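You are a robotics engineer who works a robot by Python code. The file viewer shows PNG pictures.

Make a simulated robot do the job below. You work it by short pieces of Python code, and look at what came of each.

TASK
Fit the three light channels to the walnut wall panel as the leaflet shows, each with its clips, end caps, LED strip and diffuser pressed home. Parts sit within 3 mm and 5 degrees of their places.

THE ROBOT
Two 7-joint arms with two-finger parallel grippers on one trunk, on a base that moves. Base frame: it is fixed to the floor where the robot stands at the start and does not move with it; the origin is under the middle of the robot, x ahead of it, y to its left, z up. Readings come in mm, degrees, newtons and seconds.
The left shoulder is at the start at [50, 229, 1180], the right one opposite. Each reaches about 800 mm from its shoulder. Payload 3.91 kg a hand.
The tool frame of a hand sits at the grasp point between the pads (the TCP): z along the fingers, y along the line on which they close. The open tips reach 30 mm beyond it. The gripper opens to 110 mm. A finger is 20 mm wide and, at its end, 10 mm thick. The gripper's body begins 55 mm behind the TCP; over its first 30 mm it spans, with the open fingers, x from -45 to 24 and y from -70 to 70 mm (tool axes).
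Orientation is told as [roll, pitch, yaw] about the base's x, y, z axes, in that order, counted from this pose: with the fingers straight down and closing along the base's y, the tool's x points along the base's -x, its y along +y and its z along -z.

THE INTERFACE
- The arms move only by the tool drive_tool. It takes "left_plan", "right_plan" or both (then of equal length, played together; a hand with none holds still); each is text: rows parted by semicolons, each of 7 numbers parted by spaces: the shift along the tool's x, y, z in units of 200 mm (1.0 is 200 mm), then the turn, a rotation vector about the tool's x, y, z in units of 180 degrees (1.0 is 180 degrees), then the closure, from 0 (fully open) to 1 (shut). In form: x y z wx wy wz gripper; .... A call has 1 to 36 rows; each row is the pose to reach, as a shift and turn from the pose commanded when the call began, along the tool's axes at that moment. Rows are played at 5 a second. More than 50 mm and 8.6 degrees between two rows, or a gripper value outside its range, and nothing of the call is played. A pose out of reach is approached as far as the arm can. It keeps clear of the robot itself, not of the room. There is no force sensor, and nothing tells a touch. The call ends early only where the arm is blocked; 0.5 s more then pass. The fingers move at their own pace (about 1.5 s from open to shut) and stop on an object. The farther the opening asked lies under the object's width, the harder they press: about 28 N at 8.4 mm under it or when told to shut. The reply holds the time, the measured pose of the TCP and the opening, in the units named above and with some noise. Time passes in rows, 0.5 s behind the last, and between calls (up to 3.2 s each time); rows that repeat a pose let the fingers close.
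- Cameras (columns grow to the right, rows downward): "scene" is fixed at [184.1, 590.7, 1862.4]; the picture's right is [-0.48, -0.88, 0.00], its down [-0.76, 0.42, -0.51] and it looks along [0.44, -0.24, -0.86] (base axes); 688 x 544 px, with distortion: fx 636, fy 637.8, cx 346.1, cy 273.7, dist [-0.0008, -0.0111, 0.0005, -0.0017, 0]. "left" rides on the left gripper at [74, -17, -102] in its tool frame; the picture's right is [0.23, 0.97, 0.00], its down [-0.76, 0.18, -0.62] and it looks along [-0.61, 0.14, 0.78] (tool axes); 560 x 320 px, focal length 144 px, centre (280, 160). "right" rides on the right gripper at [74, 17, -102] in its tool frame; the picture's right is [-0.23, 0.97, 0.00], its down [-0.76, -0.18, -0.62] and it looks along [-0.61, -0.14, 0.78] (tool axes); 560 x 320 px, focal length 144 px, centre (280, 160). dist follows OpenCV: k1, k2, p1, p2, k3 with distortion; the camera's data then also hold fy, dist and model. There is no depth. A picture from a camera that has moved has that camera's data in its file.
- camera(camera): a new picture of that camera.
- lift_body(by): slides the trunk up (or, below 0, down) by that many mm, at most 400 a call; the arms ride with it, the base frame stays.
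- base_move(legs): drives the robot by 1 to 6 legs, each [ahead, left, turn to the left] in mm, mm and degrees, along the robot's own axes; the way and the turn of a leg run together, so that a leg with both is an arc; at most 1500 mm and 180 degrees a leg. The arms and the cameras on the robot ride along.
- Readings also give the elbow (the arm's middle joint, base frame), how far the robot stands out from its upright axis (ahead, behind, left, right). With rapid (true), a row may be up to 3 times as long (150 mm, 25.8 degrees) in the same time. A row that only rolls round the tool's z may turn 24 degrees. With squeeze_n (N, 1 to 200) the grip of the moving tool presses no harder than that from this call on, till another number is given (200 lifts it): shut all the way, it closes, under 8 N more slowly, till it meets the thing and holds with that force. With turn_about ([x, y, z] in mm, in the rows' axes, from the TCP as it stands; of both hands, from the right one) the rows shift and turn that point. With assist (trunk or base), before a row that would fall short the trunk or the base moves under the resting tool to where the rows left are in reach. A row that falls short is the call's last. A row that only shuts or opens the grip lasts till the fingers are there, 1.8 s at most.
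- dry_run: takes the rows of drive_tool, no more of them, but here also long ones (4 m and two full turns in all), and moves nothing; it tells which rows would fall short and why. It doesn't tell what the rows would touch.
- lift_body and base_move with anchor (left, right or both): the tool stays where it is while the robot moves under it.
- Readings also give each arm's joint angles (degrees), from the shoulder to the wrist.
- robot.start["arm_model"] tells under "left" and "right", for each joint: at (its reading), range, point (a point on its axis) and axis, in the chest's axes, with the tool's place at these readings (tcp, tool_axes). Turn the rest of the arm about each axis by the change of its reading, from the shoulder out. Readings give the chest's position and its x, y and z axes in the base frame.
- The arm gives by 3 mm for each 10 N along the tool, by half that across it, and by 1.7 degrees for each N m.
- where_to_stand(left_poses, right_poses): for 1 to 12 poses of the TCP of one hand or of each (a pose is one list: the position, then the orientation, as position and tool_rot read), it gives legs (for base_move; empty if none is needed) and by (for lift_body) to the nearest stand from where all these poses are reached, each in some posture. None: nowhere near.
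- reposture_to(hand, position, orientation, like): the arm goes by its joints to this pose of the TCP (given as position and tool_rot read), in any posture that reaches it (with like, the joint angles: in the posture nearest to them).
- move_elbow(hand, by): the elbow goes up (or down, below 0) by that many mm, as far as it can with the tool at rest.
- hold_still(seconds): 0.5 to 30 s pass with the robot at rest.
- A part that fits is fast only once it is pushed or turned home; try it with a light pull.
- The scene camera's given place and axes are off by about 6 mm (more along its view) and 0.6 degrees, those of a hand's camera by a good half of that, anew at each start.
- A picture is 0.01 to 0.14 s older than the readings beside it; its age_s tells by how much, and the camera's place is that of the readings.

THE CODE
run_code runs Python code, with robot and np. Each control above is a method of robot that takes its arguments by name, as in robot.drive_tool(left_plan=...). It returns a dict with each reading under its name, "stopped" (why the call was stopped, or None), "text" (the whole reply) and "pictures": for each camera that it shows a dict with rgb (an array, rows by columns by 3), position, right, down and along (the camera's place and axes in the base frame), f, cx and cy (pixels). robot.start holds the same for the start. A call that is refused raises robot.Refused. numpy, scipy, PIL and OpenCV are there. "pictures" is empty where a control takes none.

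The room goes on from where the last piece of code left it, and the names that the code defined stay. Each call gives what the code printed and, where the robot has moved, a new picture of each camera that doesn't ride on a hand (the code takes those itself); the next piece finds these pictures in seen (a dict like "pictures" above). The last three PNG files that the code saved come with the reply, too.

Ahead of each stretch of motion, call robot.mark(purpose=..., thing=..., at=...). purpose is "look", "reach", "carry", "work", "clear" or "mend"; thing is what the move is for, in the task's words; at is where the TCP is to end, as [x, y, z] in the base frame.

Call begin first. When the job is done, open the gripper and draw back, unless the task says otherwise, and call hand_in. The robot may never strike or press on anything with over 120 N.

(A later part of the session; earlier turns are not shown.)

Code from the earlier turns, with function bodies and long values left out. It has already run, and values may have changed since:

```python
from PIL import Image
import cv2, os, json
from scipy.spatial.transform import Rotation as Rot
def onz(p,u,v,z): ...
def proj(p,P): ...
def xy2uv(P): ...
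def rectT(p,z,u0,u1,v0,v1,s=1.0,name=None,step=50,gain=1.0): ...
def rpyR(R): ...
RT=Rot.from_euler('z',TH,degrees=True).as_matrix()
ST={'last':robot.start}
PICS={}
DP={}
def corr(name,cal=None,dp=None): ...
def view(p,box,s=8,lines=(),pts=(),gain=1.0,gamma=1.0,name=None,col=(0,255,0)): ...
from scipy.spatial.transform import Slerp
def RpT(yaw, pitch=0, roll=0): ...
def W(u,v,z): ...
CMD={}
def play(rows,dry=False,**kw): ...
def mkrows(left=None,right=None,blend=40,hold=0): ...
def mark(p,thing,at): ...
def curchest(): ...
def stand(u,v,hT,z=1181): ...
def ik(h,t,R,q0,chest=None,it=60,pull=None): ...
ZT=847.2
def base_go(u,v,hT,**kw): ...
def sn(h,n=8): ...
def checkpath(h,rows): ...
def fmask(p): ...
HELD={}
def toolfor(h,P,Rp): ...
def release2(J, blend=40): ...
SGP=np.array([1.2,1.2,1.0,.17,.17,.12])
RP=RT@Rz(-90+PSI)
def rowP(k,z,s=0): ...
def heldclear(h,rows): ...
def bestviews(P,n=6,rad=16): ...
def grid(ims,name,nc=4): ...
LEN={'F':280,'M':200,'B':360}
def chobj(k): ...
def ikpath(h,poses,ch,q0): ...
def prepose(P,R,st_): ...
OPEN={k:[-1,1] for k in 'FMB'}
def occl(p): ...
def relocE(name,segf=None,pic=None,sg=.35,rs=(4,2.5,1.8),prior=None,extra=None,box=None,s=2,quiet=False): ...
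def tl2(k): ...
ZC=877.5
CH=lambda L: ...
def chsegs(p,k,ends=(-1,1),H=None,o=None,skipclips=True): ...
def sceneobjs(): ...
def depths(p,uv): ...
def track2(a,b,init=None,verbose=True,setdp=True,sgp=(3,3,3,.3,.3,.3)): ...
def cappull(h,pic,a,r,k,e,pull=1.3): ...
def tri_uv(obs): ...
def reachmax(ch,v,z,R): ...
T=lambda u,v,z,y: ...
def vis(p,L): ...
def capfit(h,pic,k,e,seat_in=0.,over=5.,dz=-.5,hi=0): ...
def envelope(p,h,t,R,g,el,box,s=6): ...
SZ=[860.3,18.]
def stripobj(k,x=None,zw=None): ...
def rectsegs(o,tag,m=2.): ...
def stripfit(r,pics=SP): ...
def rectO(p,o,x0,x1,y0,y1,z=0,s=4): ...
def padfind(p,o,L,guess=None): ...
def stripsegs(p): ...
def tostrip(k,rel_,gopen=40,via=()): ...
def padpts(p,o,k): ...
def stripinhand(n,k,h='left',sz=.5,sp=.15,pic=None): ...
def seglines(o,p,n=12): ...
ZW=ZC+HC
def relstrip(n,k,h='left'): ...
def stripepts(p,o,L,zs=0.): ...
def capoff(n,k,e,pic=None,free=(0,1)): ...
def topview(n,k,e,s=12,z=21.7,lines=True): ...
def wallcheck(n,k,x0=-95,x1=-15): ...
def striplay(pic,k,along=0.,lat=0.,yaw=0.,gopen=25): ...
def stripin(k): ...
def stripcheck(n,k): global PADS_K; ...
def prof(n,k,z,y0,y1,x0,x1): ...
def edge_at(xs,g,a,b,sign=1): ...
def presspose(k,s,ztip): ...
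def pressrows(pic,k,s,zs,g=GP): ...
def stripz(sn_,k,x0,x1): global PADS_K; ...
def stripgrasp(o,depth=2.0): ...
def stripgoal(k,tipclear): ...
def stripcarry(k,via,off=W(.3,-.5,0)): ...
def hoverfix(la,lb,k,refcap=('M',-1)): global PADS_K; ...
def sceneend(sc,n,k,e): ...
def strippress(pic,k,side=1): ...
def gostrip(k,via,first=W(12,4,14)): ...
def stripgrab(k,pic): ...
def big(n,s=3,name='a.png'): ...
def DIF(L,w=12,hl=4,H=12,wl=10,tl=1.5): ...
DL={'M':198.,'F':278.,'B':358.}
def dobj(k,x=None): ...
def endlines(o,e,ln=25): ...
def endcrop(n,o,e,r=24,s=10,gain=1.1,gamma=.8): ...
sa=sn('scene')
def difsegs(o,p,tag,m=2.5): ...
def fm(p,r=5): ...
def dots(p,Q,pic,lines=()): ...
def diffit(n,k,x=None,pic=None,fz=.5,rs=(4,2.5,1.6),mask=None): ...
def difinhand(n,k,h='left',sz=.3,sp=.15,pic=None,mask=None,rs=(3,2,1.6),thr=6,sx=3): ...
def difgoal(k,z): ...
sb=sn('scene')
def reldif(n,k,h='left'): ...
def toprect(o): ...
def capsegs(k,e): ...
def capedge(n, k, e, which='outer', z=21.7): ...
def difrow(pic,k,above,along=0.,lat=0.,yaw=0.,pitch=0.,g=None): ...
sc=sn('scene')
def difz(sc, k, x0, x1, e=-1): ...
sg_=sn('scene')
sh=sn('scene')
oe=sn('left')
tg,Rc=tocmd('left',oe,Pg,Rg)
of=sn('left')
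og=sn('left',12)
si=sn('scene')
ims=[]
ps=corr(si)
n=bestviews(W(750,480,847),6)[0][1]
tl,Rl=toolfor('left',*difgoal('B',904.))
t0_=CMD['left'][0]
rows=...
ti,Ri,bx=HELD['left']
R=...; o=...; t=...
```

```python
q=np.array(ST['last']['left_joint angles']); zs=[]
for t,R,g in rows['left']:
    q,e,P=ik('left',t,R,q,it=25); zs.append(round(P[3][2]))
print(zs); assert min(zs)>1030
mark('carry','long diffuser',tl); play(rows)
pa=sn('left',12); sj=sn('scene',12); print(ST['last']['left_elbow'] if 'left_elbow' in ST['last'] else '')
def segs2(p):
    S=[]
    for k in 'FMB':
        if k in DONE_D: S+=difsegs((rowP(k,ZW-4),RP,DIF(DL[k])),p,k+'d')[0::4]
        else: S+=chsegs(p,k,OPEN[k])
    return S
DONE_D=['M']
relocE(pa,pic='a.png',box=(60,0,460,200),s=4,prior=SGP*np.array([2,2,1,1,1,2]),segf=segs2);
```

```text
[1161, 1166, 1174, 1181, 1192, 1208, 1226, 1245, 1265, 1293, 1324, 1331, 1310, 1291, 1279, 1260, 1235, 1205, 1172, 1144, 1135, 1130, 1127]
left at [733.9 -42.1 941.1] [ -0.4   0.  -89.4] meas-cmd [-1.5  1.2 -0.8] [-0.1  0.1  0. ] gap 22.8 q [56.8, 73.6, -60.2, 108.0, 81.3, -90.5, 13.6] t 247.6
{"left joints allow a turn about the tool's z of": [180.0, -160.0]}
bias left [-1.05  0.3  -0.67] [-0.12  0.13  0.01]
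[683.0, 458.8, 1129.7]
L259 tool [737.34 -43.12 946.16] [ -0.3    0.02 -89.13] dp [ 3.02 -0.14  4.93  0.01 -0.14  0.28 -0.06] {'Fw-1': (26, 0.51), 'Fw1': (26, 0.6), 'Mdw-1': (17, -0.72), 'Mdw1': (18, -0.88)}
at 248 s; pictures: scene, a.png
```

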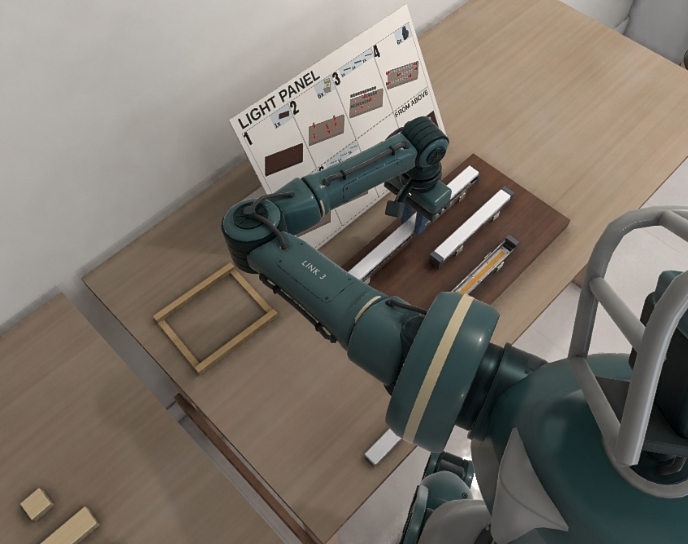

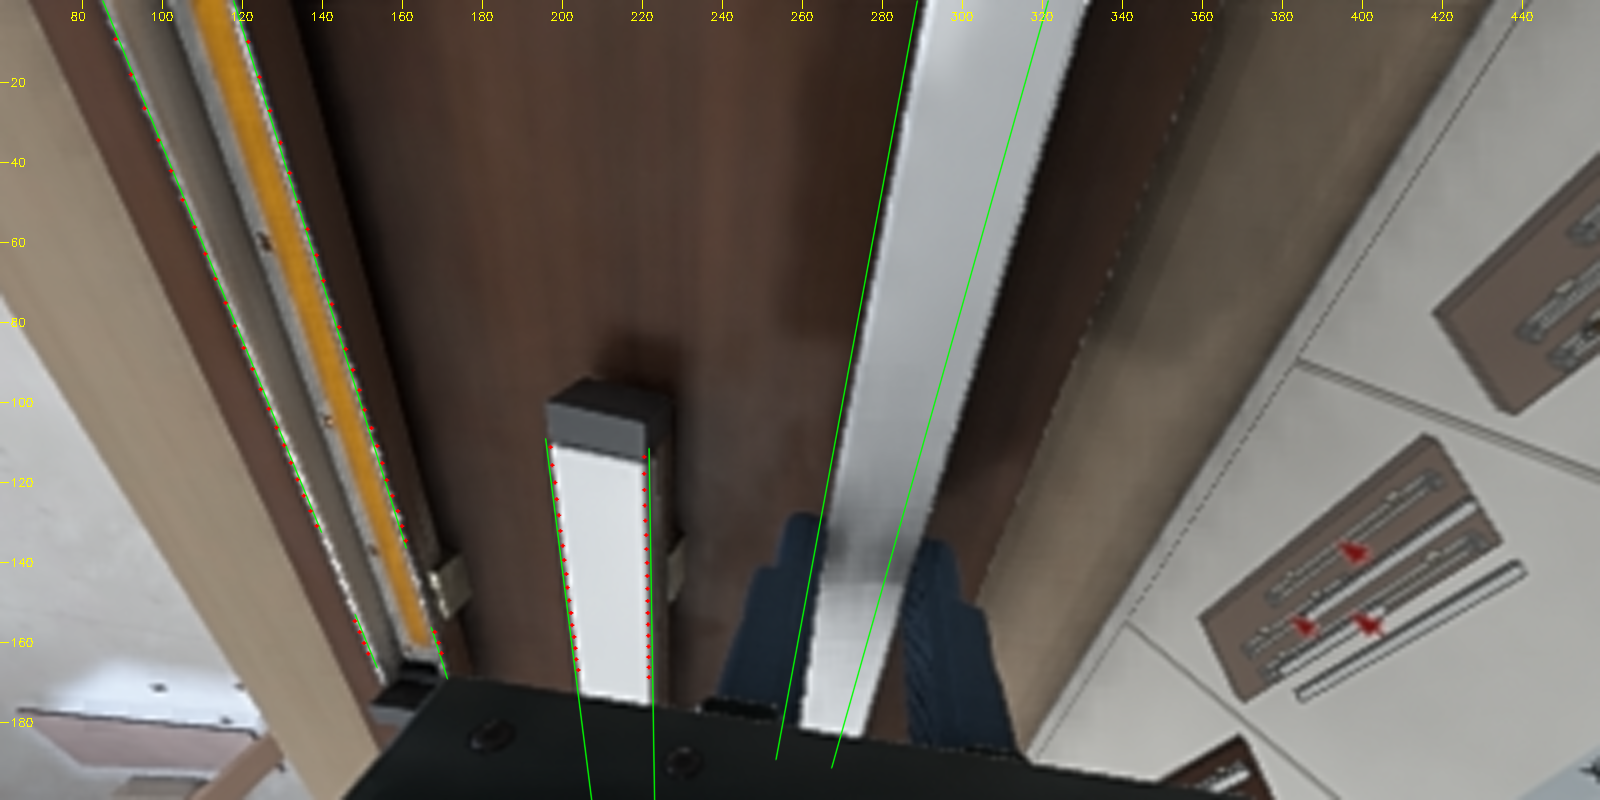

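```python
DOFF={'M':(0.15,-0.2,0.)}
def dseat(k): a=DOFF.get(k,(0,0,0)); return (rowP(k,ZW-4)+RP@[a[0],a[1],a[2]],RP,DIF(DL[k],w=11.85))
def segs2(p):
    S=[]
    for k in 'FMB':
        if k in DONE_D: S+=[s for s in rectsegs(dseat(k),k+'d') if 'w' in s[3]]
        else: S+=chsegs(p,k,OPEN[k])
    return S
DP[pa]=np.zeros(6); relocE(pa,prior=SGP*np.array([2,2,1,1,1,2]),segf=segs2); D1=DP[pa].copy()
print(capedge(pa,'M',-1),capedge(pa,'M',-1,'inner'))
HELD['left']=difinhand(pa,'B',sx=.01,thr=8); reldif(pa,'B')
for n in [k for k in PICS if k[0]=='L' and k[1:].isdigit() and 193<int(k[1:])<210]:
    t,R=corr(n)['tool']; print(n,np.round(xy2uv(t),1),np.round(DP.get(n,np.zeros(6)),2), capedge(n,'M',-1))
```

```text
L259 tool [734.87 -42.97 942.53] [ -0.51   0.07 -89.23] dp [0.55 0.   1.31 0.05 0.07 0.18 0.22] {'Fw-1': (25, 0.07), 'Fw1': (25, 0.13), 'Mdw-1': (16, -0.16), 'Mdw1': (16, -0.2)}
1.91 2.81
L259 in hand [-0.45 -0.21 37.86] rot [-0.3  -0.11  0.08] chg [ 0.   -0.13 -0.04  0.02  0.03  0.1   0.13] {'Bw-1': (29, 0.0), 'Bw1': (40, -0.01)} rms 0.07
L259 diffuser: right 0.25 far -0.77 above seat 17.17 rot [-0.21 -0.04  0.09]
L194 [735.5 -44.5 927.4] [-0.3  -0.09  0.62  0.03  0.11  0.17] -0.11
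L196 [736.  -44.  923.6] [-0.22 -0.06 -0.59 -0.06  0.12  0.34] -0.4
L198 [659.8 -18.2 912.1] [-0.67 -0.19  0.48 -0.03  0.05  0.33] None
L201 [660.1 -20.1 912.4] [-0.68  0.01  1.25 -0.08  0.03  0.44] None
L203 [660.1 -19.8 912.3] [-1.24  0.64  0.77 -0.02  0.12  0.37] None
L204 [753.7 -42.5 928.4] [-0.55 -0.16 -0.32 -0.08  0.13  0.51] 1.47
L206 [752.2 -42.6 914.5] [ 0.06  0.74  0.11 -0.04  0.05  0.39] 1.46
L208 [753.2 -41.9 936.1] [-0.36  0.63 -0.57 -0.03  0.2   0.41] 1.51
at 248 s; pictures: none, as the robot has not moved
```

```python
def segs1(p): return sum([chsegs(p,k,OPEN[k]) for k in 'FMB'],[])
Hs=HELD['left']; 
for ref in ('L204','L208'):
    HELD['left']=None; relocE(ref,prior=SGP*np.array([2,2,1,1,1,2])); print('   cap',capedge(ref,'M',-1)); HELD['left']=Hs
    # mask the M and B rows, whose look has changed
    _occl=occl
    def occl(p):
        m=cv2.dilate(fmask(p),np.ones((5,5),np.uint8))
        for k,x0 in(('M',-97),('B',-190)):
            o=chobj(k); xs=np.linspace(x0,LEN[k]/2,14)
            for a_,b_ in zip(xs[:-1],xs[1:]):
                cs=np.array([[x,y,z] for x in(a_,b_) for y in(-12,12) for z in(0,22 if k=='M' else 40)])@o[1].T+o[0]
                if ((cs-p['position'])@p['along']).min()>15: cv2.fillConvexPoly(m,cv2.convexHull(np.int32(np.clip(proj(p,cs),-2000,2000))),1)
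        return m
    track2(ref,pa,init=D1*0+DP[ref]); occl=_occl; print(np.round(xy2uv(corr(pa)['tool'][0]),2),capedge(pa,'M',-1)); reldif(pa,'B')
def scend(sc,k,e,z,s=12):
    o=(rowP(k,ZC),RP,None); x0=e*LEN[k]/2; im,ok,xs,ys=rectO(corr(sc),o,x0-30,x0+30,-22,22,z-ZC,s); im=np.clip(im*1.05,0,255).astype(np.uint8).copy()
    for x in(x0-e,x0,x0+e*10): X=int((x-xs[0])*s); cv2.line(im,(X,0),(X,70),(0,255,0),1); cv2.line(im,(X,im.shape[0]-70),(X,im.shape[0]),(0,255,0),1)
    for y in(-12,12): Y=int((22-y)*s); cv2.line(im,(0,Y),(60,Y),(0,255,0),1); cv2.line(im,(im.shape[1]-60,Y),(im.shape[1],Y),(0,255,0),1)
    cv2.putText(im,'%s %s%d z%.1f'%(sc,k,e,z),(5,18),0,.55,(0,255,255),2); return im
grid([scend(sj,'B',1,916.2),scend(si,'B',1,899.3),scend(sj,'M',1,899.3),scend(sb,'M',-1,916.0)],'a.png',2)
```

```text
L204 tool [753.66 -42.54 928.43] [ -0.15  -0.11 -89.35] dp [-0.58 -0.   -0.32 -0.04  0.15  0.51  0.24] {'Bw-1': (20, -0.13), 'Bw1': (20, 0.0), 'Fw-1': (26, -0.12), 'Fw1': (22, 0.08), 'Mw-1': (9, 0.15), 'Mw1': (8, -0.12)}
   cap 1.46
 track L204 -> L259 n 122 med 0.11 moved [-20.07  -0.23  12.79] cmd [-18.19  -0.12  13.48] rot [0.15 0.5  0.33]
[733.59 -42.77 941.22] 1.51
L259 diffuser: right 0.05 far -2.13 above seat 15.87 rot [-0.34 -0.06  0.3 ]
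L208 tool [753.09 -42.62 936.38] [ -0.01  -0.19 -89.31] dp [-0.25 -0.   -0.31 -0.    0.13  0.4   0.27] {'Bw-1': (21, -0.1), 'Bw1': (22, 0.03), 'Fw-1': (26, -0.15), 'Fw1': (24, 0.04), 'Mw-1': (10, 0.17), 'Mw1': (10, -0.08)}
   cap 2.27
 track L208 -> L259 n 114 med 0.06 moved [-19.63  -0.86   5.12] cmd [-17.63   0.28   4.91] rot [0.19 0.55 0.29]
[733.46 -43.48 941.5 ] 2.31
L259 diffuser: right 0.78 far -2.22 above seat 16.14 rot [-0.26 -0.09  0.3 ]
at 248 s; pictures: a.png
```

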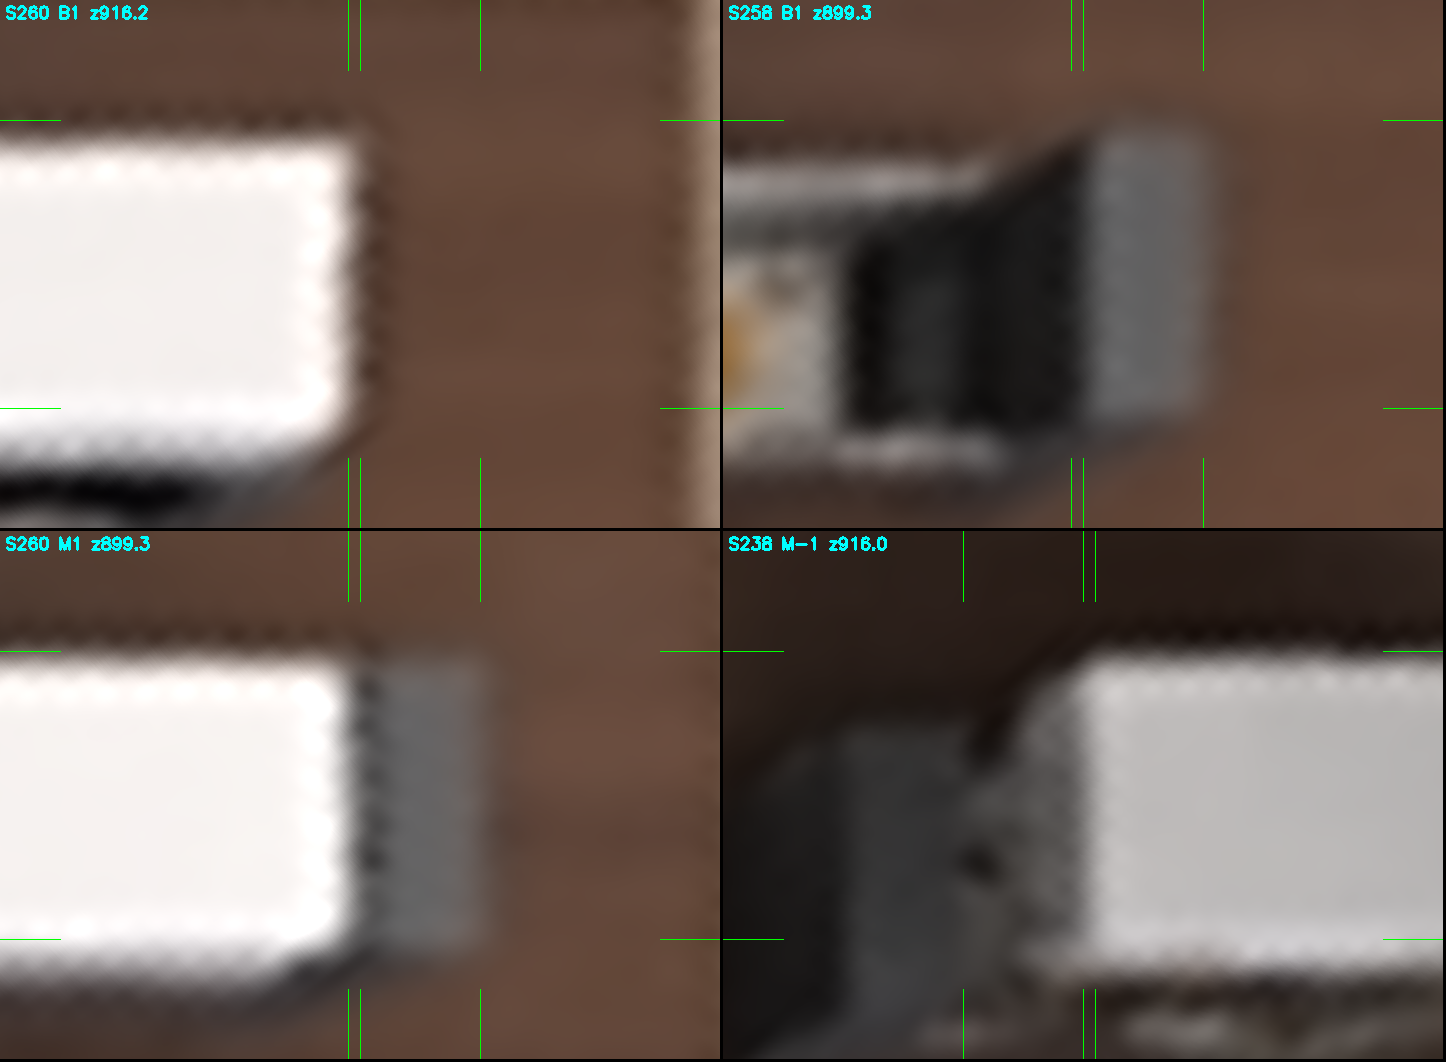

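```python
def sfar(sc,k,z,x0,x1,y0=6,y1=17):
    im,ok,xs,ys=rectO(corr(sc),(rowP(k,z),RP,None),x0,x1,y0,y1,0,8); g=im[...,2].mean(1); d=np.gradient(g); w=np.clip(d-.4*d.max(),0,None); return round(float(ys@w/w.sum()),2)
def send(sc,k,z,x,sign,r=5,yw=7):
    im,ok,xs,ys=rectO(corr(sc),(rowP(k,z),RP,None),x-r,x+r,-yw,yw,0,8); g=im[...,2].mean(0); d=sign*np.gradient(g); w=np.clip(d-.4*d.max(),0,None); return round(float(xs@w/w.sum()-x),2)
print('M wall',[sfar(sa,'M',ZW,a,b,9.5,16) for a,b in((-92,-70),(-30,30),(70,88))],'M dif',[sfar(si,'M',899.5,a,b) for a,b in((-92,-70),(-30,30),(70,88))])
XB=((-140,-125),(-75,-45),(100,115),(140,168))
print('B wall',[[sfar(s,'B',ZW,a,b,9.5,16) for a,b in XB] for s in(sa,sh)])
print('B dif',[sfar(sj,'B',915.7,a,b) for a,b in XB])
print('M right: dif end',send(si,'M',899.5,99,-1),'cap outer',[send(s,'M',899.3,110,-1,4) for s in(sa,si,sj)],'cap inner',send(sa,'M',899.3,100,1,4),' M left: dif',send(si,'M',899.5,-99,1),'cap outer',send(si,'M',899.3,-110,1,4))
print('B right: dif end',send(sj,'B',915.7,179,-1),'cap outer',[send(s,'B',899.3,190,-1,4) for s in(sa,sh,si)],'cap inner',[send(s,'B',899.3,180,1,4) for s in(sa,sh,si)],'B left cap outer',[send(s,'B',899.3,-190,1,4) for s in(sg_,sh)])
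c=RP.T@(corr(sj)['position']-rowP('B',915,-179)); print('shift per mm z',-c[0]/c[2],-c[1]/c[2])
print('short hover check',sfar(sb,'M',899.5+16.0,-92,-70),send(sb,'M',899.5+16.0,-99,1),sfar(sc,'M',899.5+5.2,-92,-70),send(sc,'M',899.5+5.2,-99,1))
im,ok,xs,ys=rectO(corr(sj),(rowP('B',915.7),RP,None),-190,200,-30,30,0,4.5); Image.fromarray(np.clip(im,0,255).astype(np.uint8)).save('a.png')
```

```text
M wall [11.68, 11.55, 11.35] M dif [11.01, 11.08, 11.11]
B wall [[13.55, 12.27, 11.66, 11.55], [13.59, 12.26, 11.67, 11.56]]
B dif [9.23, 9.42, 9.77, 10.2]
M right: dif end -0.33 cap outer [0.11, 0.09, 0.11] cap inner 0.17  M left: dif 0.06 cap outer -0.13
B right: dif end 0.2 cap outer [0.39, 0.38, 0.4] cap inner [0.3, 0.32, 0.29] B left cap outer [0.27, 0.26]
shift per mm z 0.7815930884777869 0.41368261866076533
short hover check 11.54 -0.32 11.25 -0.02
at 248 s; pictures: a.png
```

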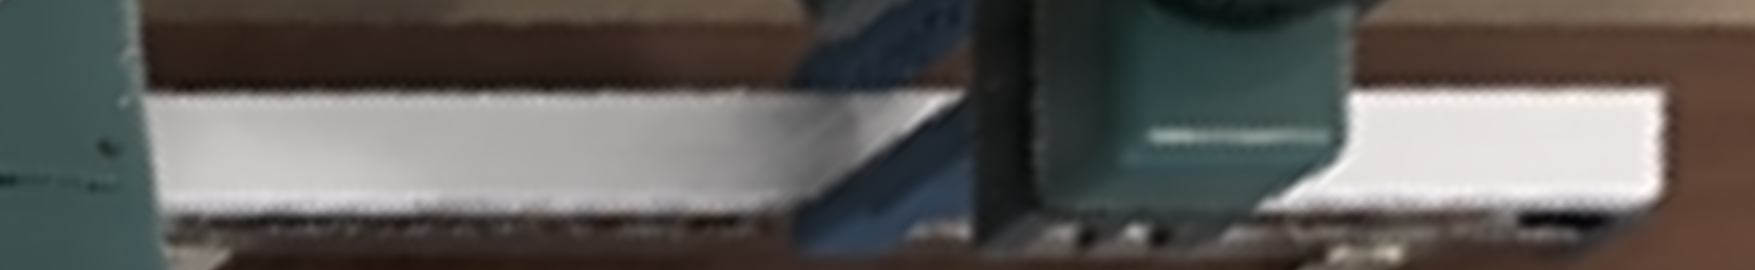

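```python
d,e=reldif(pa,'B'); DP[pa][:3]-=RP@[d[0]-0.0,0,0]; reldif(pa,'B')
mark('carry','long diffuser',difrow(pa,'B',2)[0])
play({'left':[difrow(pa,'B',z,yaw=-.03) for z in (14.5,10.5,6.5)]})
pb=sn('left',12); sk=sn('scene',12); DP[pb]=DP[pa].copy(); track2(pa,pb); HELD['left']=difinhand(pb,'B',sx=.01,thr=8); d,e=reldif(pb,'B')
def bscene(sc,z):
    f=[sfar(sc,'B',z,a,b) for a,b in XB[1:]]; df=np.array(f)-[12.27,11.66,11.55]+.3; pf=np.polyfit([-60,107,154],df,1)
    print(sc,'z %.1f far'%z,df.round(2),'centre %.2f yaw %.2f'%(pf[1],np.degrees(pf[0])),'right %.2f'%(send(sc,'B',z,179,-1)-.3+.35))
bscene(sk,899.5+d[2]-.4); grid([scend(sk,'B',1,899.3),scend(sk,'B',1,899.1+d[2])],'a.png',2)
```

```text
L259 diffuser: right 0.78 far -2.22 above seat 16.14 rot [-0.26 -0.09  0.3 ]
L259 diffuser: right 0.00 far -2.22 above seat 16.14 rot [-0.26 -0.09  0.3 ]
left at [737.  -43.2 933.1] [ -0.2   0.4 -89.9] meas-cmd [-0.4  0.1  0.8] [ 0.2  0.1 -0.1] gap 22.8 q [56.0, 73.2, -60.7, 107.1, 80.3, -89.8, 12.6] t 248.5
{"left joints allow a turn about the tool's z of": [180.0, -160.0]}
bias left [ 0.71 -0.57  0.13] [ 0.13  0.11 -0.16]
 track L259 -> L261 n 127 med 0.1 moved [ 3.48 -0.35 -8.7 ] cmd [ 2.05 -0.04 -9.64] rot [ 0.39 -0.32 -0.48]
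L261 in hand [-0.45 -0.19 37.84] rot [-0.29 -0.09  0.09] chg [ 0.    0.02 -0.02  0.01  0.01  0.01  0.11] {'Bw-1': (29, -0.0), 'Bw1': (40, 0.0)} rms 0.07
L261 diffuser: right 0.13 far 1.49 above seat 7.46 rot [ 0.05  0.31 -0.18]
S262 z 906.6 far [2.17 1.07 1.01] centre 1.80 yaw -0.33 right -0.07
at 249 s; pictures: scene, a.png
```

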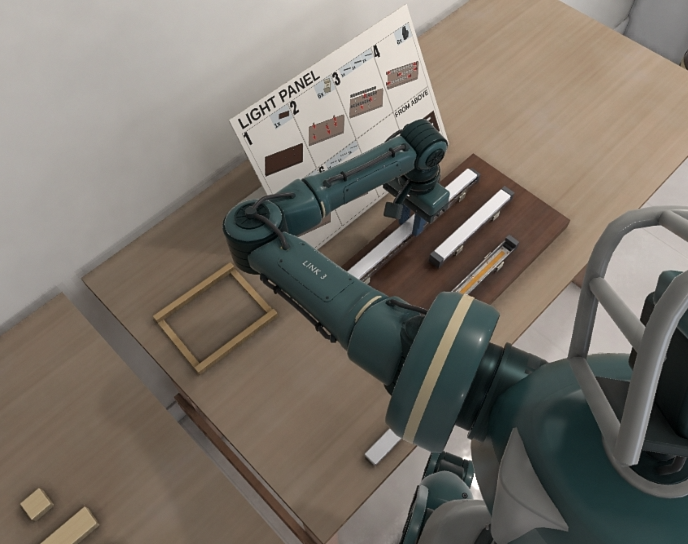

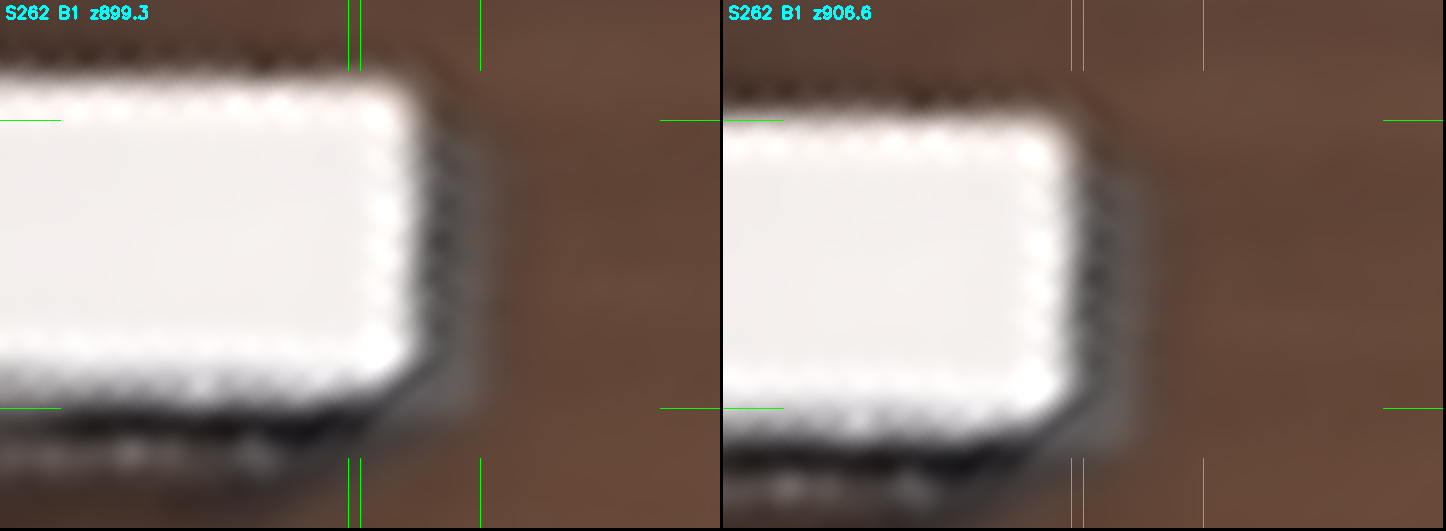

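```python
play({'left':[difrow(pb,'B',5.3,lat=-.1,along=-.15,yaw=.03)]})
pc=sn('left',12); sl_=sn('scene',12); DP[pc]=DP[pb].copy(); track2(pb,pc); HELD['left']=difinhand(pc,'B',sx=.01,thr=8); d,e=reldif(pc,'B')
def bscene(sc,d,e,dz=-.4):
    zf=lambda x:899.5+d[2]+dz-np.radians(e[1])*x
    f=[sfar(sc,'B',zf((a+b)/2),a,b) for a,b in XB[1:]]; df=np.array(f)-[12.27,11.66,11.55]+.3; pf=np.polyfit([-60,107,154],df,1)
    print(sc,'far',df.round(2),'centre %.2f yaw %.2f'%(pf[1],np.degrees(pf[0])),'right %.2f'%(send(sc,'B',zf(179),179,-1)-.3+.35))
bscene(sl_,d,e)
```

```text
left at [735.9 -42.1 929.9] [ -0.1  -0.3 -89.5] meas-cmd [ 0.1  0.8 -0.2] [-0.2 -0.   0. ] gap 22.8 q [55.4, 73.8, -60.7, 108.0, 80.1, -88.6, 13.5] t 249.2
{"left joints allow a turn about the tool's z of": [180.0, -160.0]}
bias left [ 0.04  0.82 -0.63] [-0.26 -0.05  0.12]
 track L261 -> L263 n 136 med 0.06 moved [-2.24  1.19 -2.31] cmd [-1.56  0.47 -2.16] rot [-0.74 -0.04  0.48]
L263 in hand [-0.45 -0.21 37.81] rot [-0.27 -0.07  0.09] chg [ 0.   -0.02 -0.03  0.02  0.02  0.    0.15] {'Bw-1': (29, -0.01), 'Bw1': (40, -0.02)} rms 0.06
L263 diffuser: right -0.60 far -0.75 above seat 5.19 rot [ 0.07 -0.41  0.29]
S264 far [-0.63  0.38  0.51] centre -0.28 yaw 0.32 right -0.33
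at 249 s; pictures: scene
```

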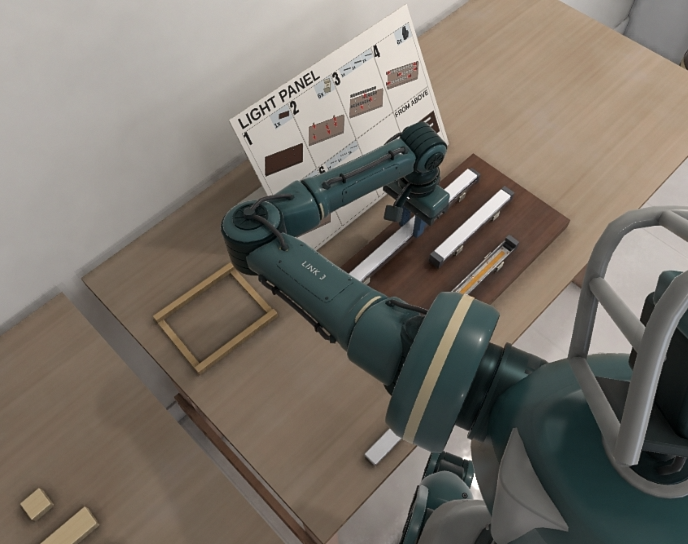

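```python
t0_,R0_=CMD['left']; mark('work','long diffuser',t0_-[0,0,5])
play({'left':[(t0_+[0,0,-z],R0_,12) for z in (1.5,3.5,6.5)]})
pd_=sn('left',12); sm=sn('scene',12); DP[pd_]=DP[pc].copy(); track2(pc,pd_); HELD['left']=difinhand(pd_,'B',sx=.01,thr=8); d,e=reldif(pd_,'B'); bscene(sm,d,e)
grid([scend(sm,'B',1,899.3),scend(sm,'M',1,899.3)],'a.png',2)
```

```text
left at [735.8 -42.1 926. ] [ -0.3  -0.1 -89.5] meas-cmd [-0.   0.7  2.4] [-0.   0.2  0. ] gap 22.8 q [55.0, 73.4, -60.9, 107.3, 79.8, -88.1, 12.9] t 250.2
{"left joints allow a turn about the tool's z of": [180.0, -160.0]}
bias left [0.02 0.33 1.74] [-0.03  0.14  0.01]
 track L263 -> L265 n 118 med 0.07 moved [ 0.66 -0.44 -4.76] cmd [ 0.   0.  -6.5] rot [ 0.19  0.16 -0.2 ]
L265 in hand [-0.45 -0.26 37.79] rot [-0.26 -0.06  0.13] chg [ 0.   -0.04 -0.02  0.01  0.01  0.04  0.18] {'Bw-1': (29, 0.01), 'Bw1': (40, 0.01)} rms 0.07
L265 diffuser: right -0.28 far -0.24 above seat 0.45 rot [-0.1  -0.21  0.05]
S266 far [0.15 0.36 0.45] centre 0.23 yaw 0.08 right -0.22
at 250 s; pictures: scene, a.png
```

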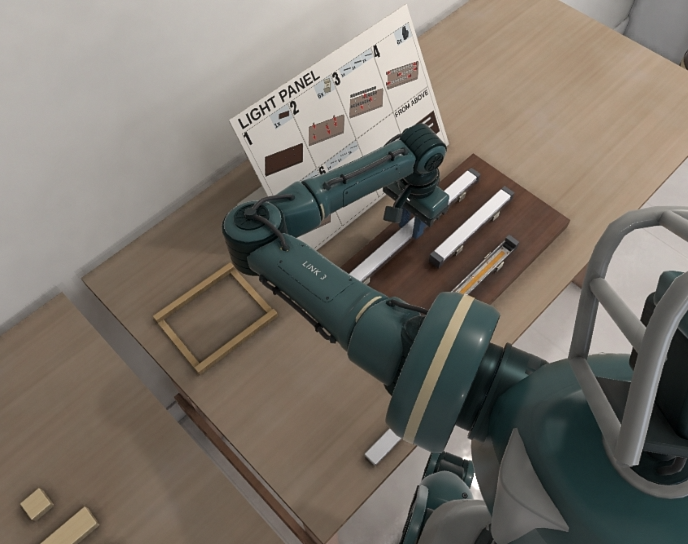

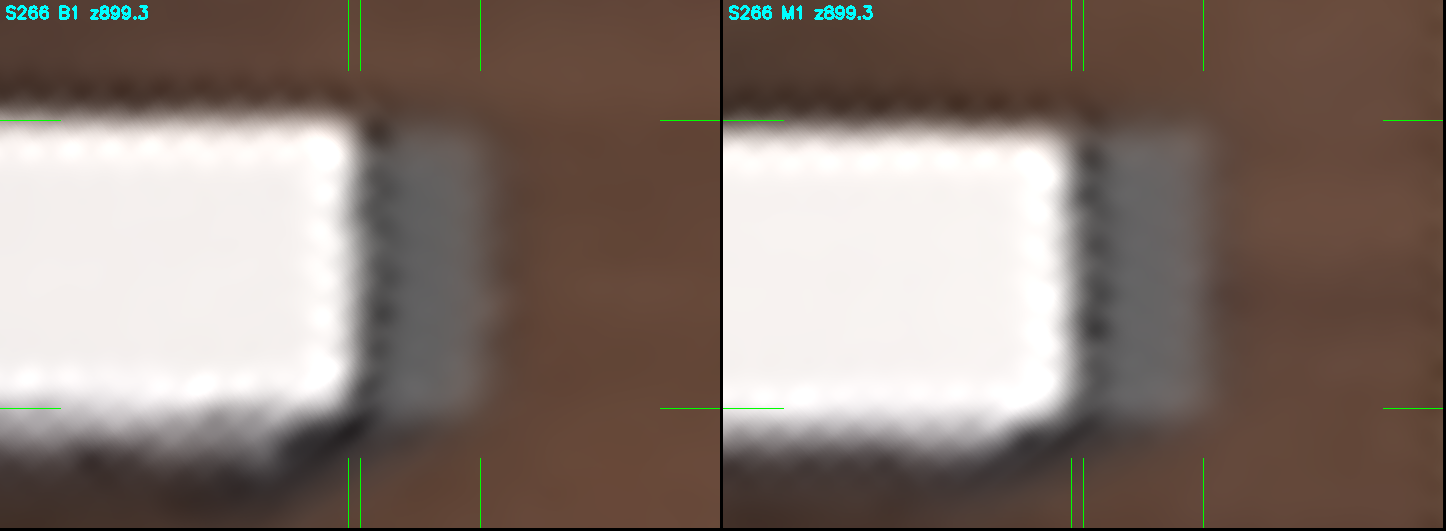

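```python
ts,Rs=CMD['left']; seat=ts+[0,0,1.9]
play({'left':[(seat-[0,0,z],Rs,12) for z in (7,12)]})
pe=sn('left',12); so=sn('scene',12); DP[pe]=DP[pd_].copy(); track2(pd_,pe); d,e=reldif(pe,'B'); bscene(so,[0,0,.4],[0,0,0])
play({'left':[(seat+[0,0,z],Rs,12) for z in (-1.5,2.4)]})
pf=sn('left',12); sp=sn('scene',12); DP[pf]=DP[pe].copy(); track2(pe,pf); d,e=reldif(pf,'B'); bscene(sp,[0,0,.4],[0,0,0]); bscene(sm,[0,0,.4],[0,0,0])
grid([scend(so,'B',1,899.3),scend(sp,'B',1,899.3)],'a.png',2)
```

```text
left at [735.6 -42.4 925.5] [ -0.1  -0.3 -89.6] meas-cmd [-0.2  0.4 12. ] [-0.2 -0.  -0.1] gap 22.8 q [54.8, 73.2, -60.9, 106.9, 79.6, -87.9, 12.8] t 250.9
{"left joints allow a turn about the tool's z of": [180.0, -160.0]}
bias left [ 0.   -0.16 11.46] [-0.19  0.01 -0.04]
 track L265 -> L267 n 129 med 0.03 moved [-0.17 -0.26 -0.46] cmd [  0.    0.  -10.1] rot [-0.15 -0.09  0.03]
L267 diffuser: right 0.07 far -0.36 above seat -0.01 rot [-0.02 -0.36  0.08]
S268 far [-0.12  0.19  0.25] centre -0.01 yaw 0.10 right -0.11
left at [735.6 -42.5 925.5] [ -0.1  -0.3 -89.6] meas-cmd [-0.2  0.3 -2.4] [-0.2 -0.  -0.1] gap 22.8 q [54.8, 73.5, -60.7, 107.6, 79.7, -88.1, 13.2] t 251.5
{"left joints allow a turn about the tool's z of": [180.0, -160.0]}
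bias left [-0.02 -0.2  -2.95] [-0.18  0.02 -0.04]
 track L267 -> L269 n 126 med 0.01 moved [-0.   -0.01  0.01] cmd [ 0.   0.  14.4] rot [-0.01 -0.01  0.01]
L269 diffuser: right 0.09 far -0.35 above seat 0.01 rot [-0.01 -0.37  0.08]
S270 far [-0.04  0.09  0.23] centre 0.02 yaw 0.06 right -0.12
S266 far [0.08 0.54 0.7 ] centre 0.25 yaw 0.16 right 0.32
at 252 s; pictures: scene, a.png
```

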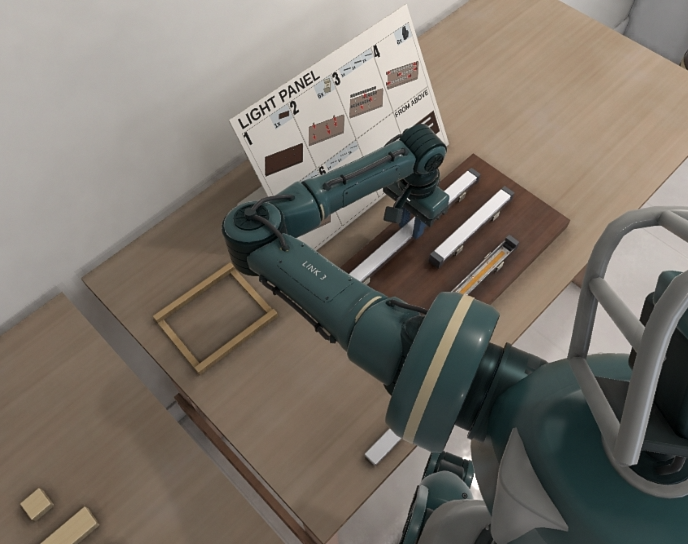

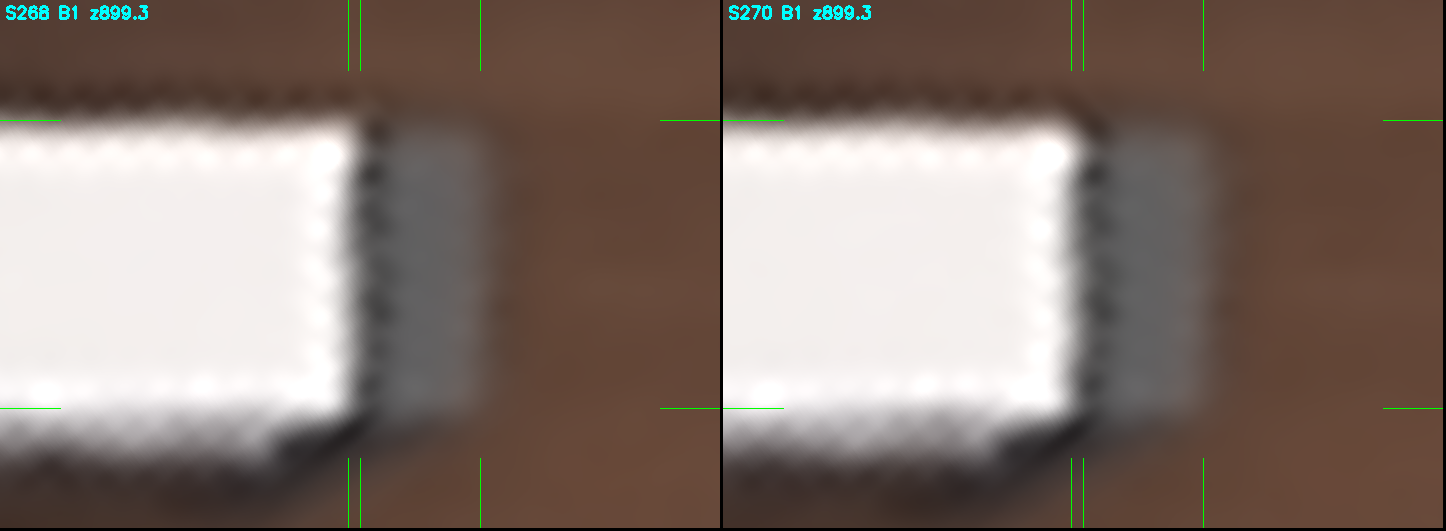

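```python
DONE_D=['M','B']; DOFF['B']=(0.,-0.1,0.)
r=ST['last']; print({k:v for k,v in r.items() if k not in('pictures','text')})
q0=np.array(r['left_joint angles']); Rv=RpT(-89.6)
for st_ in [(215,220,-25),(215,220,-30),(215,235,-35),(200,240,-35),(200,260,-40),(215,200,-15)]:
    ch=stand(*st_,1178.8); P,R=prepose(W(501,225,935),Rv,st_); print(st_,'prepose',np.round(xy2uv(P)),np.round(rpyR(RT.T@R)))
    q=q0.copy(); t,R0_=CMD['left']; sl=Slerp([0,1],Rot.from_matrix([R0_,R]))
    for a in np.linspace(0,1,14)[1:]: q,e,Pp=ik('left',t+(P-t)*a+[0,0,40*np.sin(a*np.pi)],sl(a).as_matrix(),q,it=25)
    ikpath('left',[('hov',(W(501,225,935),Rv)),('grasp',(W(500.7,168.3,885),Rv)),('up',(W(530,120,960),Rv)),('F',(W(585.3,-9.7,925),Rv))],ch,q)
grid([view(PICS[n],(380,140,600,380),4) for n in ('S213','S215')],'a.png',2)
```

```text
{'stopped': None, 'time_s': 251.5, 'left_position': [719.4, 159.4, 925.5], 'left_tool_rot': [-0.1, -0.3, -73.8], 'left_finger_gap': 22.8, 'left_joint angles': [54.8, 73.5, -60.7, 107.6, 79.7, -88.1, 13.2], 'left_elbow': [686.6, 460.1, 1126.5], 'right_position': [89.6, -256.9, 1000.6], 'right_tool_rot': [-0.1, -0.2, -126.3], 'right_finger_gap': 39.7, 'right_joint angles': [83.0, 78.5, -80.1, 113.2, -90.3, 93.6, -74.3], 'right_elbow': [-183.5, -130.8, 1172.2], "left joints allow a turn about the tool's z of": [180.0, -160.0], 'trunk travel left (down, up)': [-399.0, 104.0], 'robot x, y, heading': [179.6, 273.5, -55.0], 'stands out': [455.0, 295.0, 587.0, 592.0], 'chest position': [174.9, 277.8, 1180.0], 'chest axes': [[0.5705, -0.8213, -0.0001], [0.8213, 0.5705, -0.0001], [0.0002, 0.0, 1.0]]}
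(215, 220, -25) prepose [446.  17. 935.] [   0.    0. -136.]
   left hov [501. 225. 935.] -90 [ 76  43 -90 142  76 -92  34] e 0 0 {'leaf': 325, 'wall': 433, 'low': 58}
   left grasp [501. 168. 885.] -90 [ 71  31 -95 129  68 -89  34] e 0 0 {'leaf': 304, 'wall': 432, 'low': 8}
   left up [530. 120. 960.] -90 [ 82  25 -88 121  83 -92  31] e 0 0 {'leaf': 300, 'wall': 420, 'low': 83}
   left F [585. -10. 925.] -90 [ 81   6 -90  84  81 -88  14] e 0 0 {'leaf': 237, 'wall': 446, 'low': 48}
(215, 220, -30) prepose [463.  36. 935.] [   0.    0. -131.]
   left hov [501. 225. 935.] -90 [ 74  48 -90 144  75 -92  37] e 15 15 {'leaf': 325, 'wall': 419, 'low': 58}
   left grasp [501. 168. 885.] -90 [ 70  37 -94 133  67 -89  38] e 0 4 {'leaf': 304, 'wall': 417, 'low': 8}
   left up [530. 120. 960.] -90 [ 82  31 -88 125  83 -92  34] e 0 0 {'leaf': 300, 'wall': 404, 'low': 83}
   left F [585. -10. 925.] -90 [ 81  12 -90  90  81 -88  18] e 0 0 {'leaf': 237, 'wall': 427, 'low': 48}
(215, 235, -35) prepose [469.  43. 935.] [   0.    0. -126.]
   left hov [501. 225. 935.] -90 [ 74  51 -90 144  74 -92  42] e 29 29 {'leaf': 325, 'wall': 401, 'low': 58}
   left grasp [501. 168. 885.] -90 [ 69  39 -94 134  66 -89  41] e 0 17 {'leaf': 304, 'wall': 401, 'low': 8}
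   left up [530. 120. 960.] -90 [ 82  34 -88 127  83 -92  37] e 0 0 {'leaf': 300, 'wall': 390, 'low': 83}
   left F [585. -10. 925.] -90 [ 80  16 -89  92  81 -88  21] e 0 0 {'leaf': 237, 'wall': 414, 'low': 48}
(200, 240, -35) prepose [479.  31. 935.] [   0.    0. -126.]
   left hov [501. 225. 935.] -90 [ 73  52 -88 144  75 -92  38] e 7 7 {'leaf': 325, 'wall': 418, 'low': 58}
   left grasp [501. 168. 885.] -90 [ 69  40 -92 132  67 -89  38] e 0 0 {'leaf': 304, 'wall': 417, 'low': 8}
   left up [530. 120. 960.] -90 [ 82  35 -87 124  83 -92  34] e 0 0 {'leaf': 300, 'wall': 405, 'low': 83}
   left F [585. -10. 925.] -90 [ 80  16 -89  88  81 -88  18] e 0 0 {'leaf': 237, 'wall': 429, 'low': 48}
(200, 260, -40) prepose [484.  35. 935.] [   0.    0. -121.]
   left hov [501. 225. 935.] -90 [ 73  54 -87 144  75 -92  42] e 13 13 {'leaf': 325, 'wall': 401, 'low': 58}
   left grasp [501. 168. 885.] -90 [ 68  42 -92 133  67 -89  41] e 0 2 {'leaf': 304, 'wall': 403, 'low': 8}
   left up [530. 120. 960.] -90 [ 81  38 -87 125  83 -92  37] e 0 0 {'leaf': 300, 'wall': 393, 'low': 83}
   left F [585. -10. 925.] -90 [ 80  20 -89  89  81 -88  20] e 0 0 {'leaf': 237, 'wall': 419, 'low': 48}
(215, 200, -15) prepose [425.  -3. 935.] [   0.    0. -146.]
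   left hov [501. 225. 935.] -90 [ 77  36 -91 137  77 -92  26] e 0 0 {'leaf': 325, 'wall': 473, 'low': 58}
   left grasp [501. 168. 885.] -90 [ 72  25 -95 125  69 -89  27] e 0 0 {'leaf': 304, 'wall': 468, 'low': 8}
   left up [530. 120. 960.] -90 [ 83  18 -89 116  83 -92  24] e 0 0 {'leaf': 300, 'wall': 454, 'low': 83}
   left F [585. -10. 925.] -90 [ 81  -4 -91  78  81 -88   8] e 0 0 {'leaf': 237, 'wall': 480, 'low': 48}
at 252 s; pictures: a.png
```

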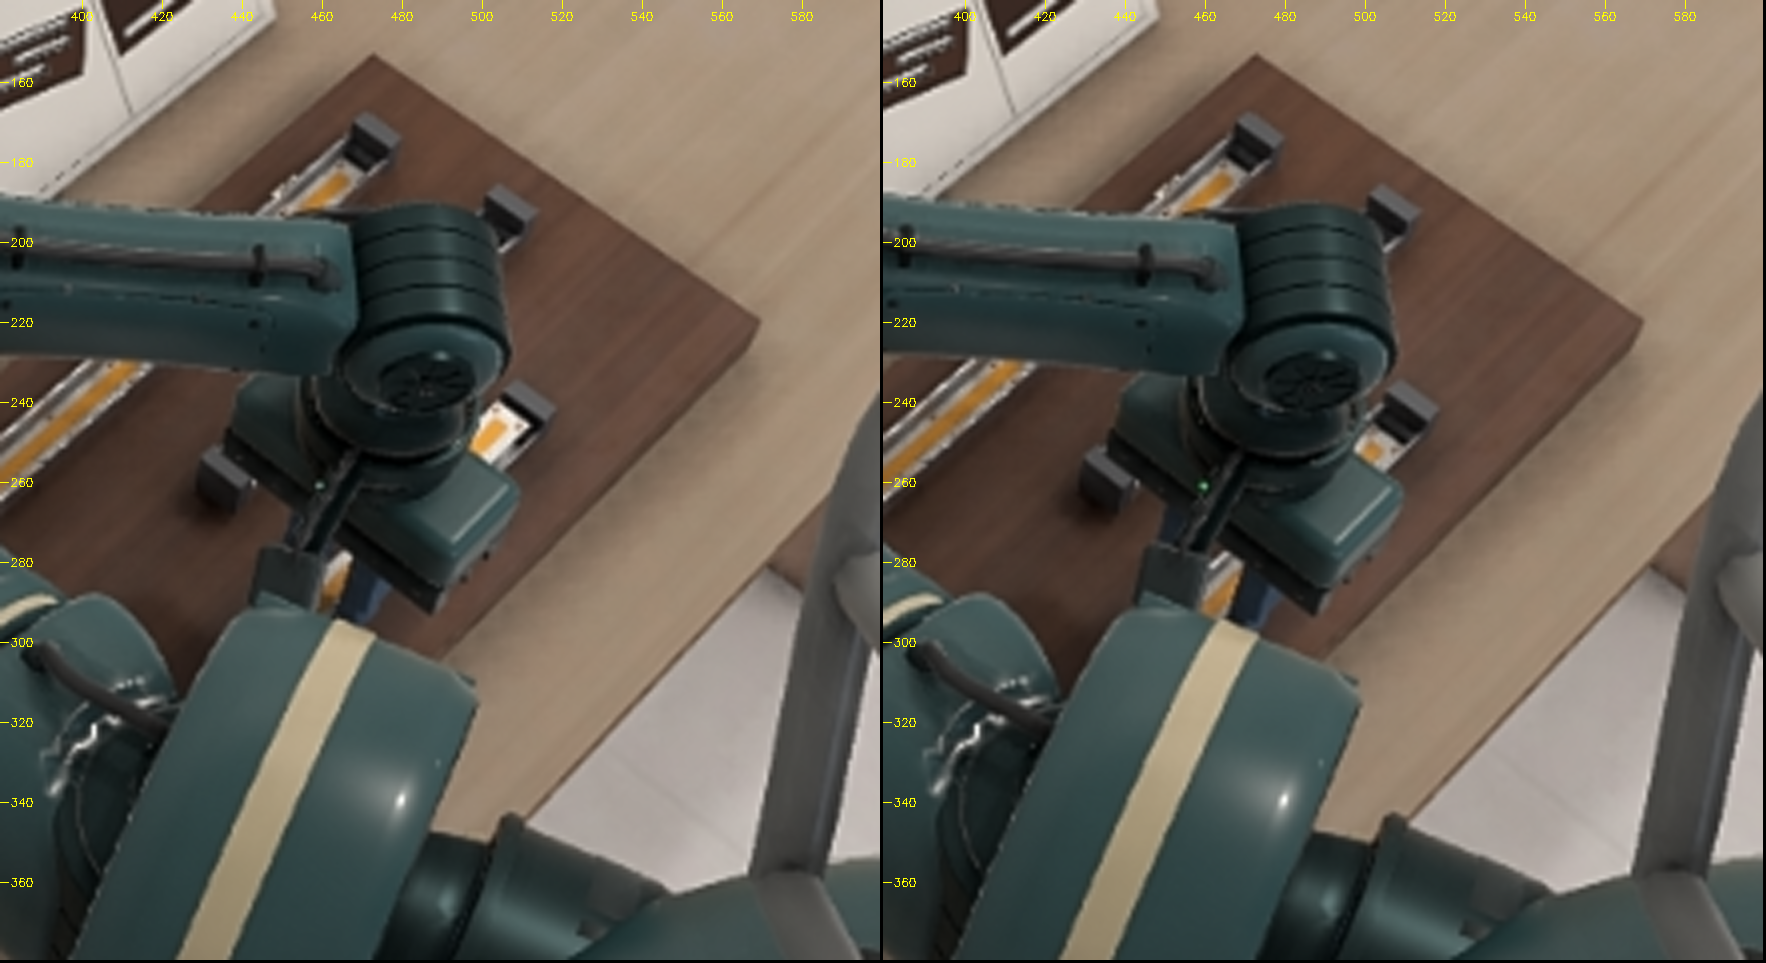

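```python
ST3=(195,225,-25); Rv=RpT(-89.8); P,R=prepose(W(501,210,936),Rv,ST3); print(np.round(xy2uv(P)),np.round(rpyR(RT.T@R)))
t_,R_=CMD['left']; t_=t_-[0,0,2.4]
rows=release2({'left':(t_,R_,38,[(t_+W(-1,0,24),R_,None,20),(W(680,-36,972),RpT(-95),42),(W(560,-22,965),RpT(-117),42),(P,R,42,40)])},blend=50)
checkpath('left',rows['left']); print(len(rows['left'])); r=play(rows,dry=True)
for t,R_,g in rows['left']: print(np.round(xy2uv(t)),end=' ')
```

```text
[446. -11. 936.] [   0.    0. -136.]
left path clearance {'leaf': 92, 'wall': 300, 'low': 48} ik err 0.0 q end [ 76.  41. -89. 136.  77. -92.  30.]
12
every row is in reach
[736. -43. 925.] [736. -43. 925.] [735. -43. 935.] [723. -41. 954.] [685. -37. 968.] [646. -32. 970.] [607. -27. 968.] [567. -23. 964.] [531. -19. 957.] [496. -16. 949.] [461. -12. 940.] [446. -11. 936.]
at 252 s; pictures: scene
```

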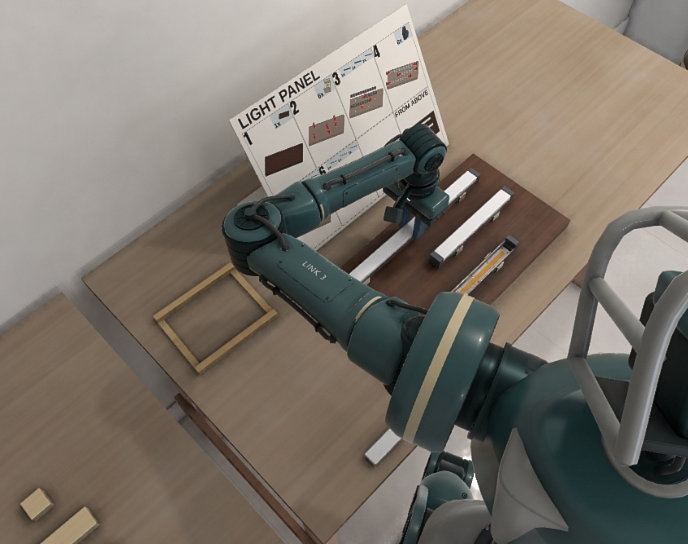

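```python
mark('clear','long diffuser',P); play(rows); HELD['left']=None
s_=sn('scene')
mark('reach','medium diffuser',W(501,210,936)); r=base_go(*ST3); print(r['stopped'])
qa=sn('left',12); sq=sn('scene',12); p=corr(qa); print(np.round(xy2uv(p['tool'][0]),2),np.round(rpyR(RT.T@p['tool'][1]),2)); print(xy2uv(curchest()[0]))
x=diffit(qa,'F',fz=.01,rs=(8,4,2,1.6)); view(p,(0,0,560,320),3,seglines(dobj('F',x),p),name='a.png');
```

```text
left at [445.3  -9.2 935. ] [   0.3   -0.1 -135.8] meas-cmd [-0.3  1.7 -1. ] [-0.3 -0.1  0. ] gap 42.1 q [64.3, 39.7, -77.9, 136.6, 72.6, -100.8, 28.4] t 254.6
{"left joints allow a turn about the tool's z of": [200.0, -150.0]}
leg [-38.4 -34.   45.8]
left uvz [498.4 209.8 935.5] rpyT [  0.2  -0.1 -90.1] gap 42.1 q [64.2, 39.8, -77.7, 136.6, 72.7, -100.7, 28.3] elb [ 623.  479. 1077.]
right uvz [ 385.7 -281.8 1001.2] rpyT [ -0.2  -0.2 -96.3] gap 39.7 q [82.9, 78.5, -80.1, 113.2, -90.3, 93.5, -74.3] elb [  86. -308. 1174.]
t 257.2 stopped None base [122.5, 270.8, -9.1] chest [ 194.5  223.4 1180.1] out [450.0, 295.0, 476.0, 591.0]
None
bias left [0. 0. 0.] [0. 0. 0.]
[498.92 208.92 935.11] [  0.19  -0.13 -90.05]
[ 194.47201076  223.38920527 1180.1       ]
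L272 F [500.38 168.05 -89.93  -0.  ] {'Fe-1': (6, -0.01), 'Fw-1': (53, -0.33), 'Fw1': (50, -0.4)}
at 257 s; pictures: scene, a.png
```

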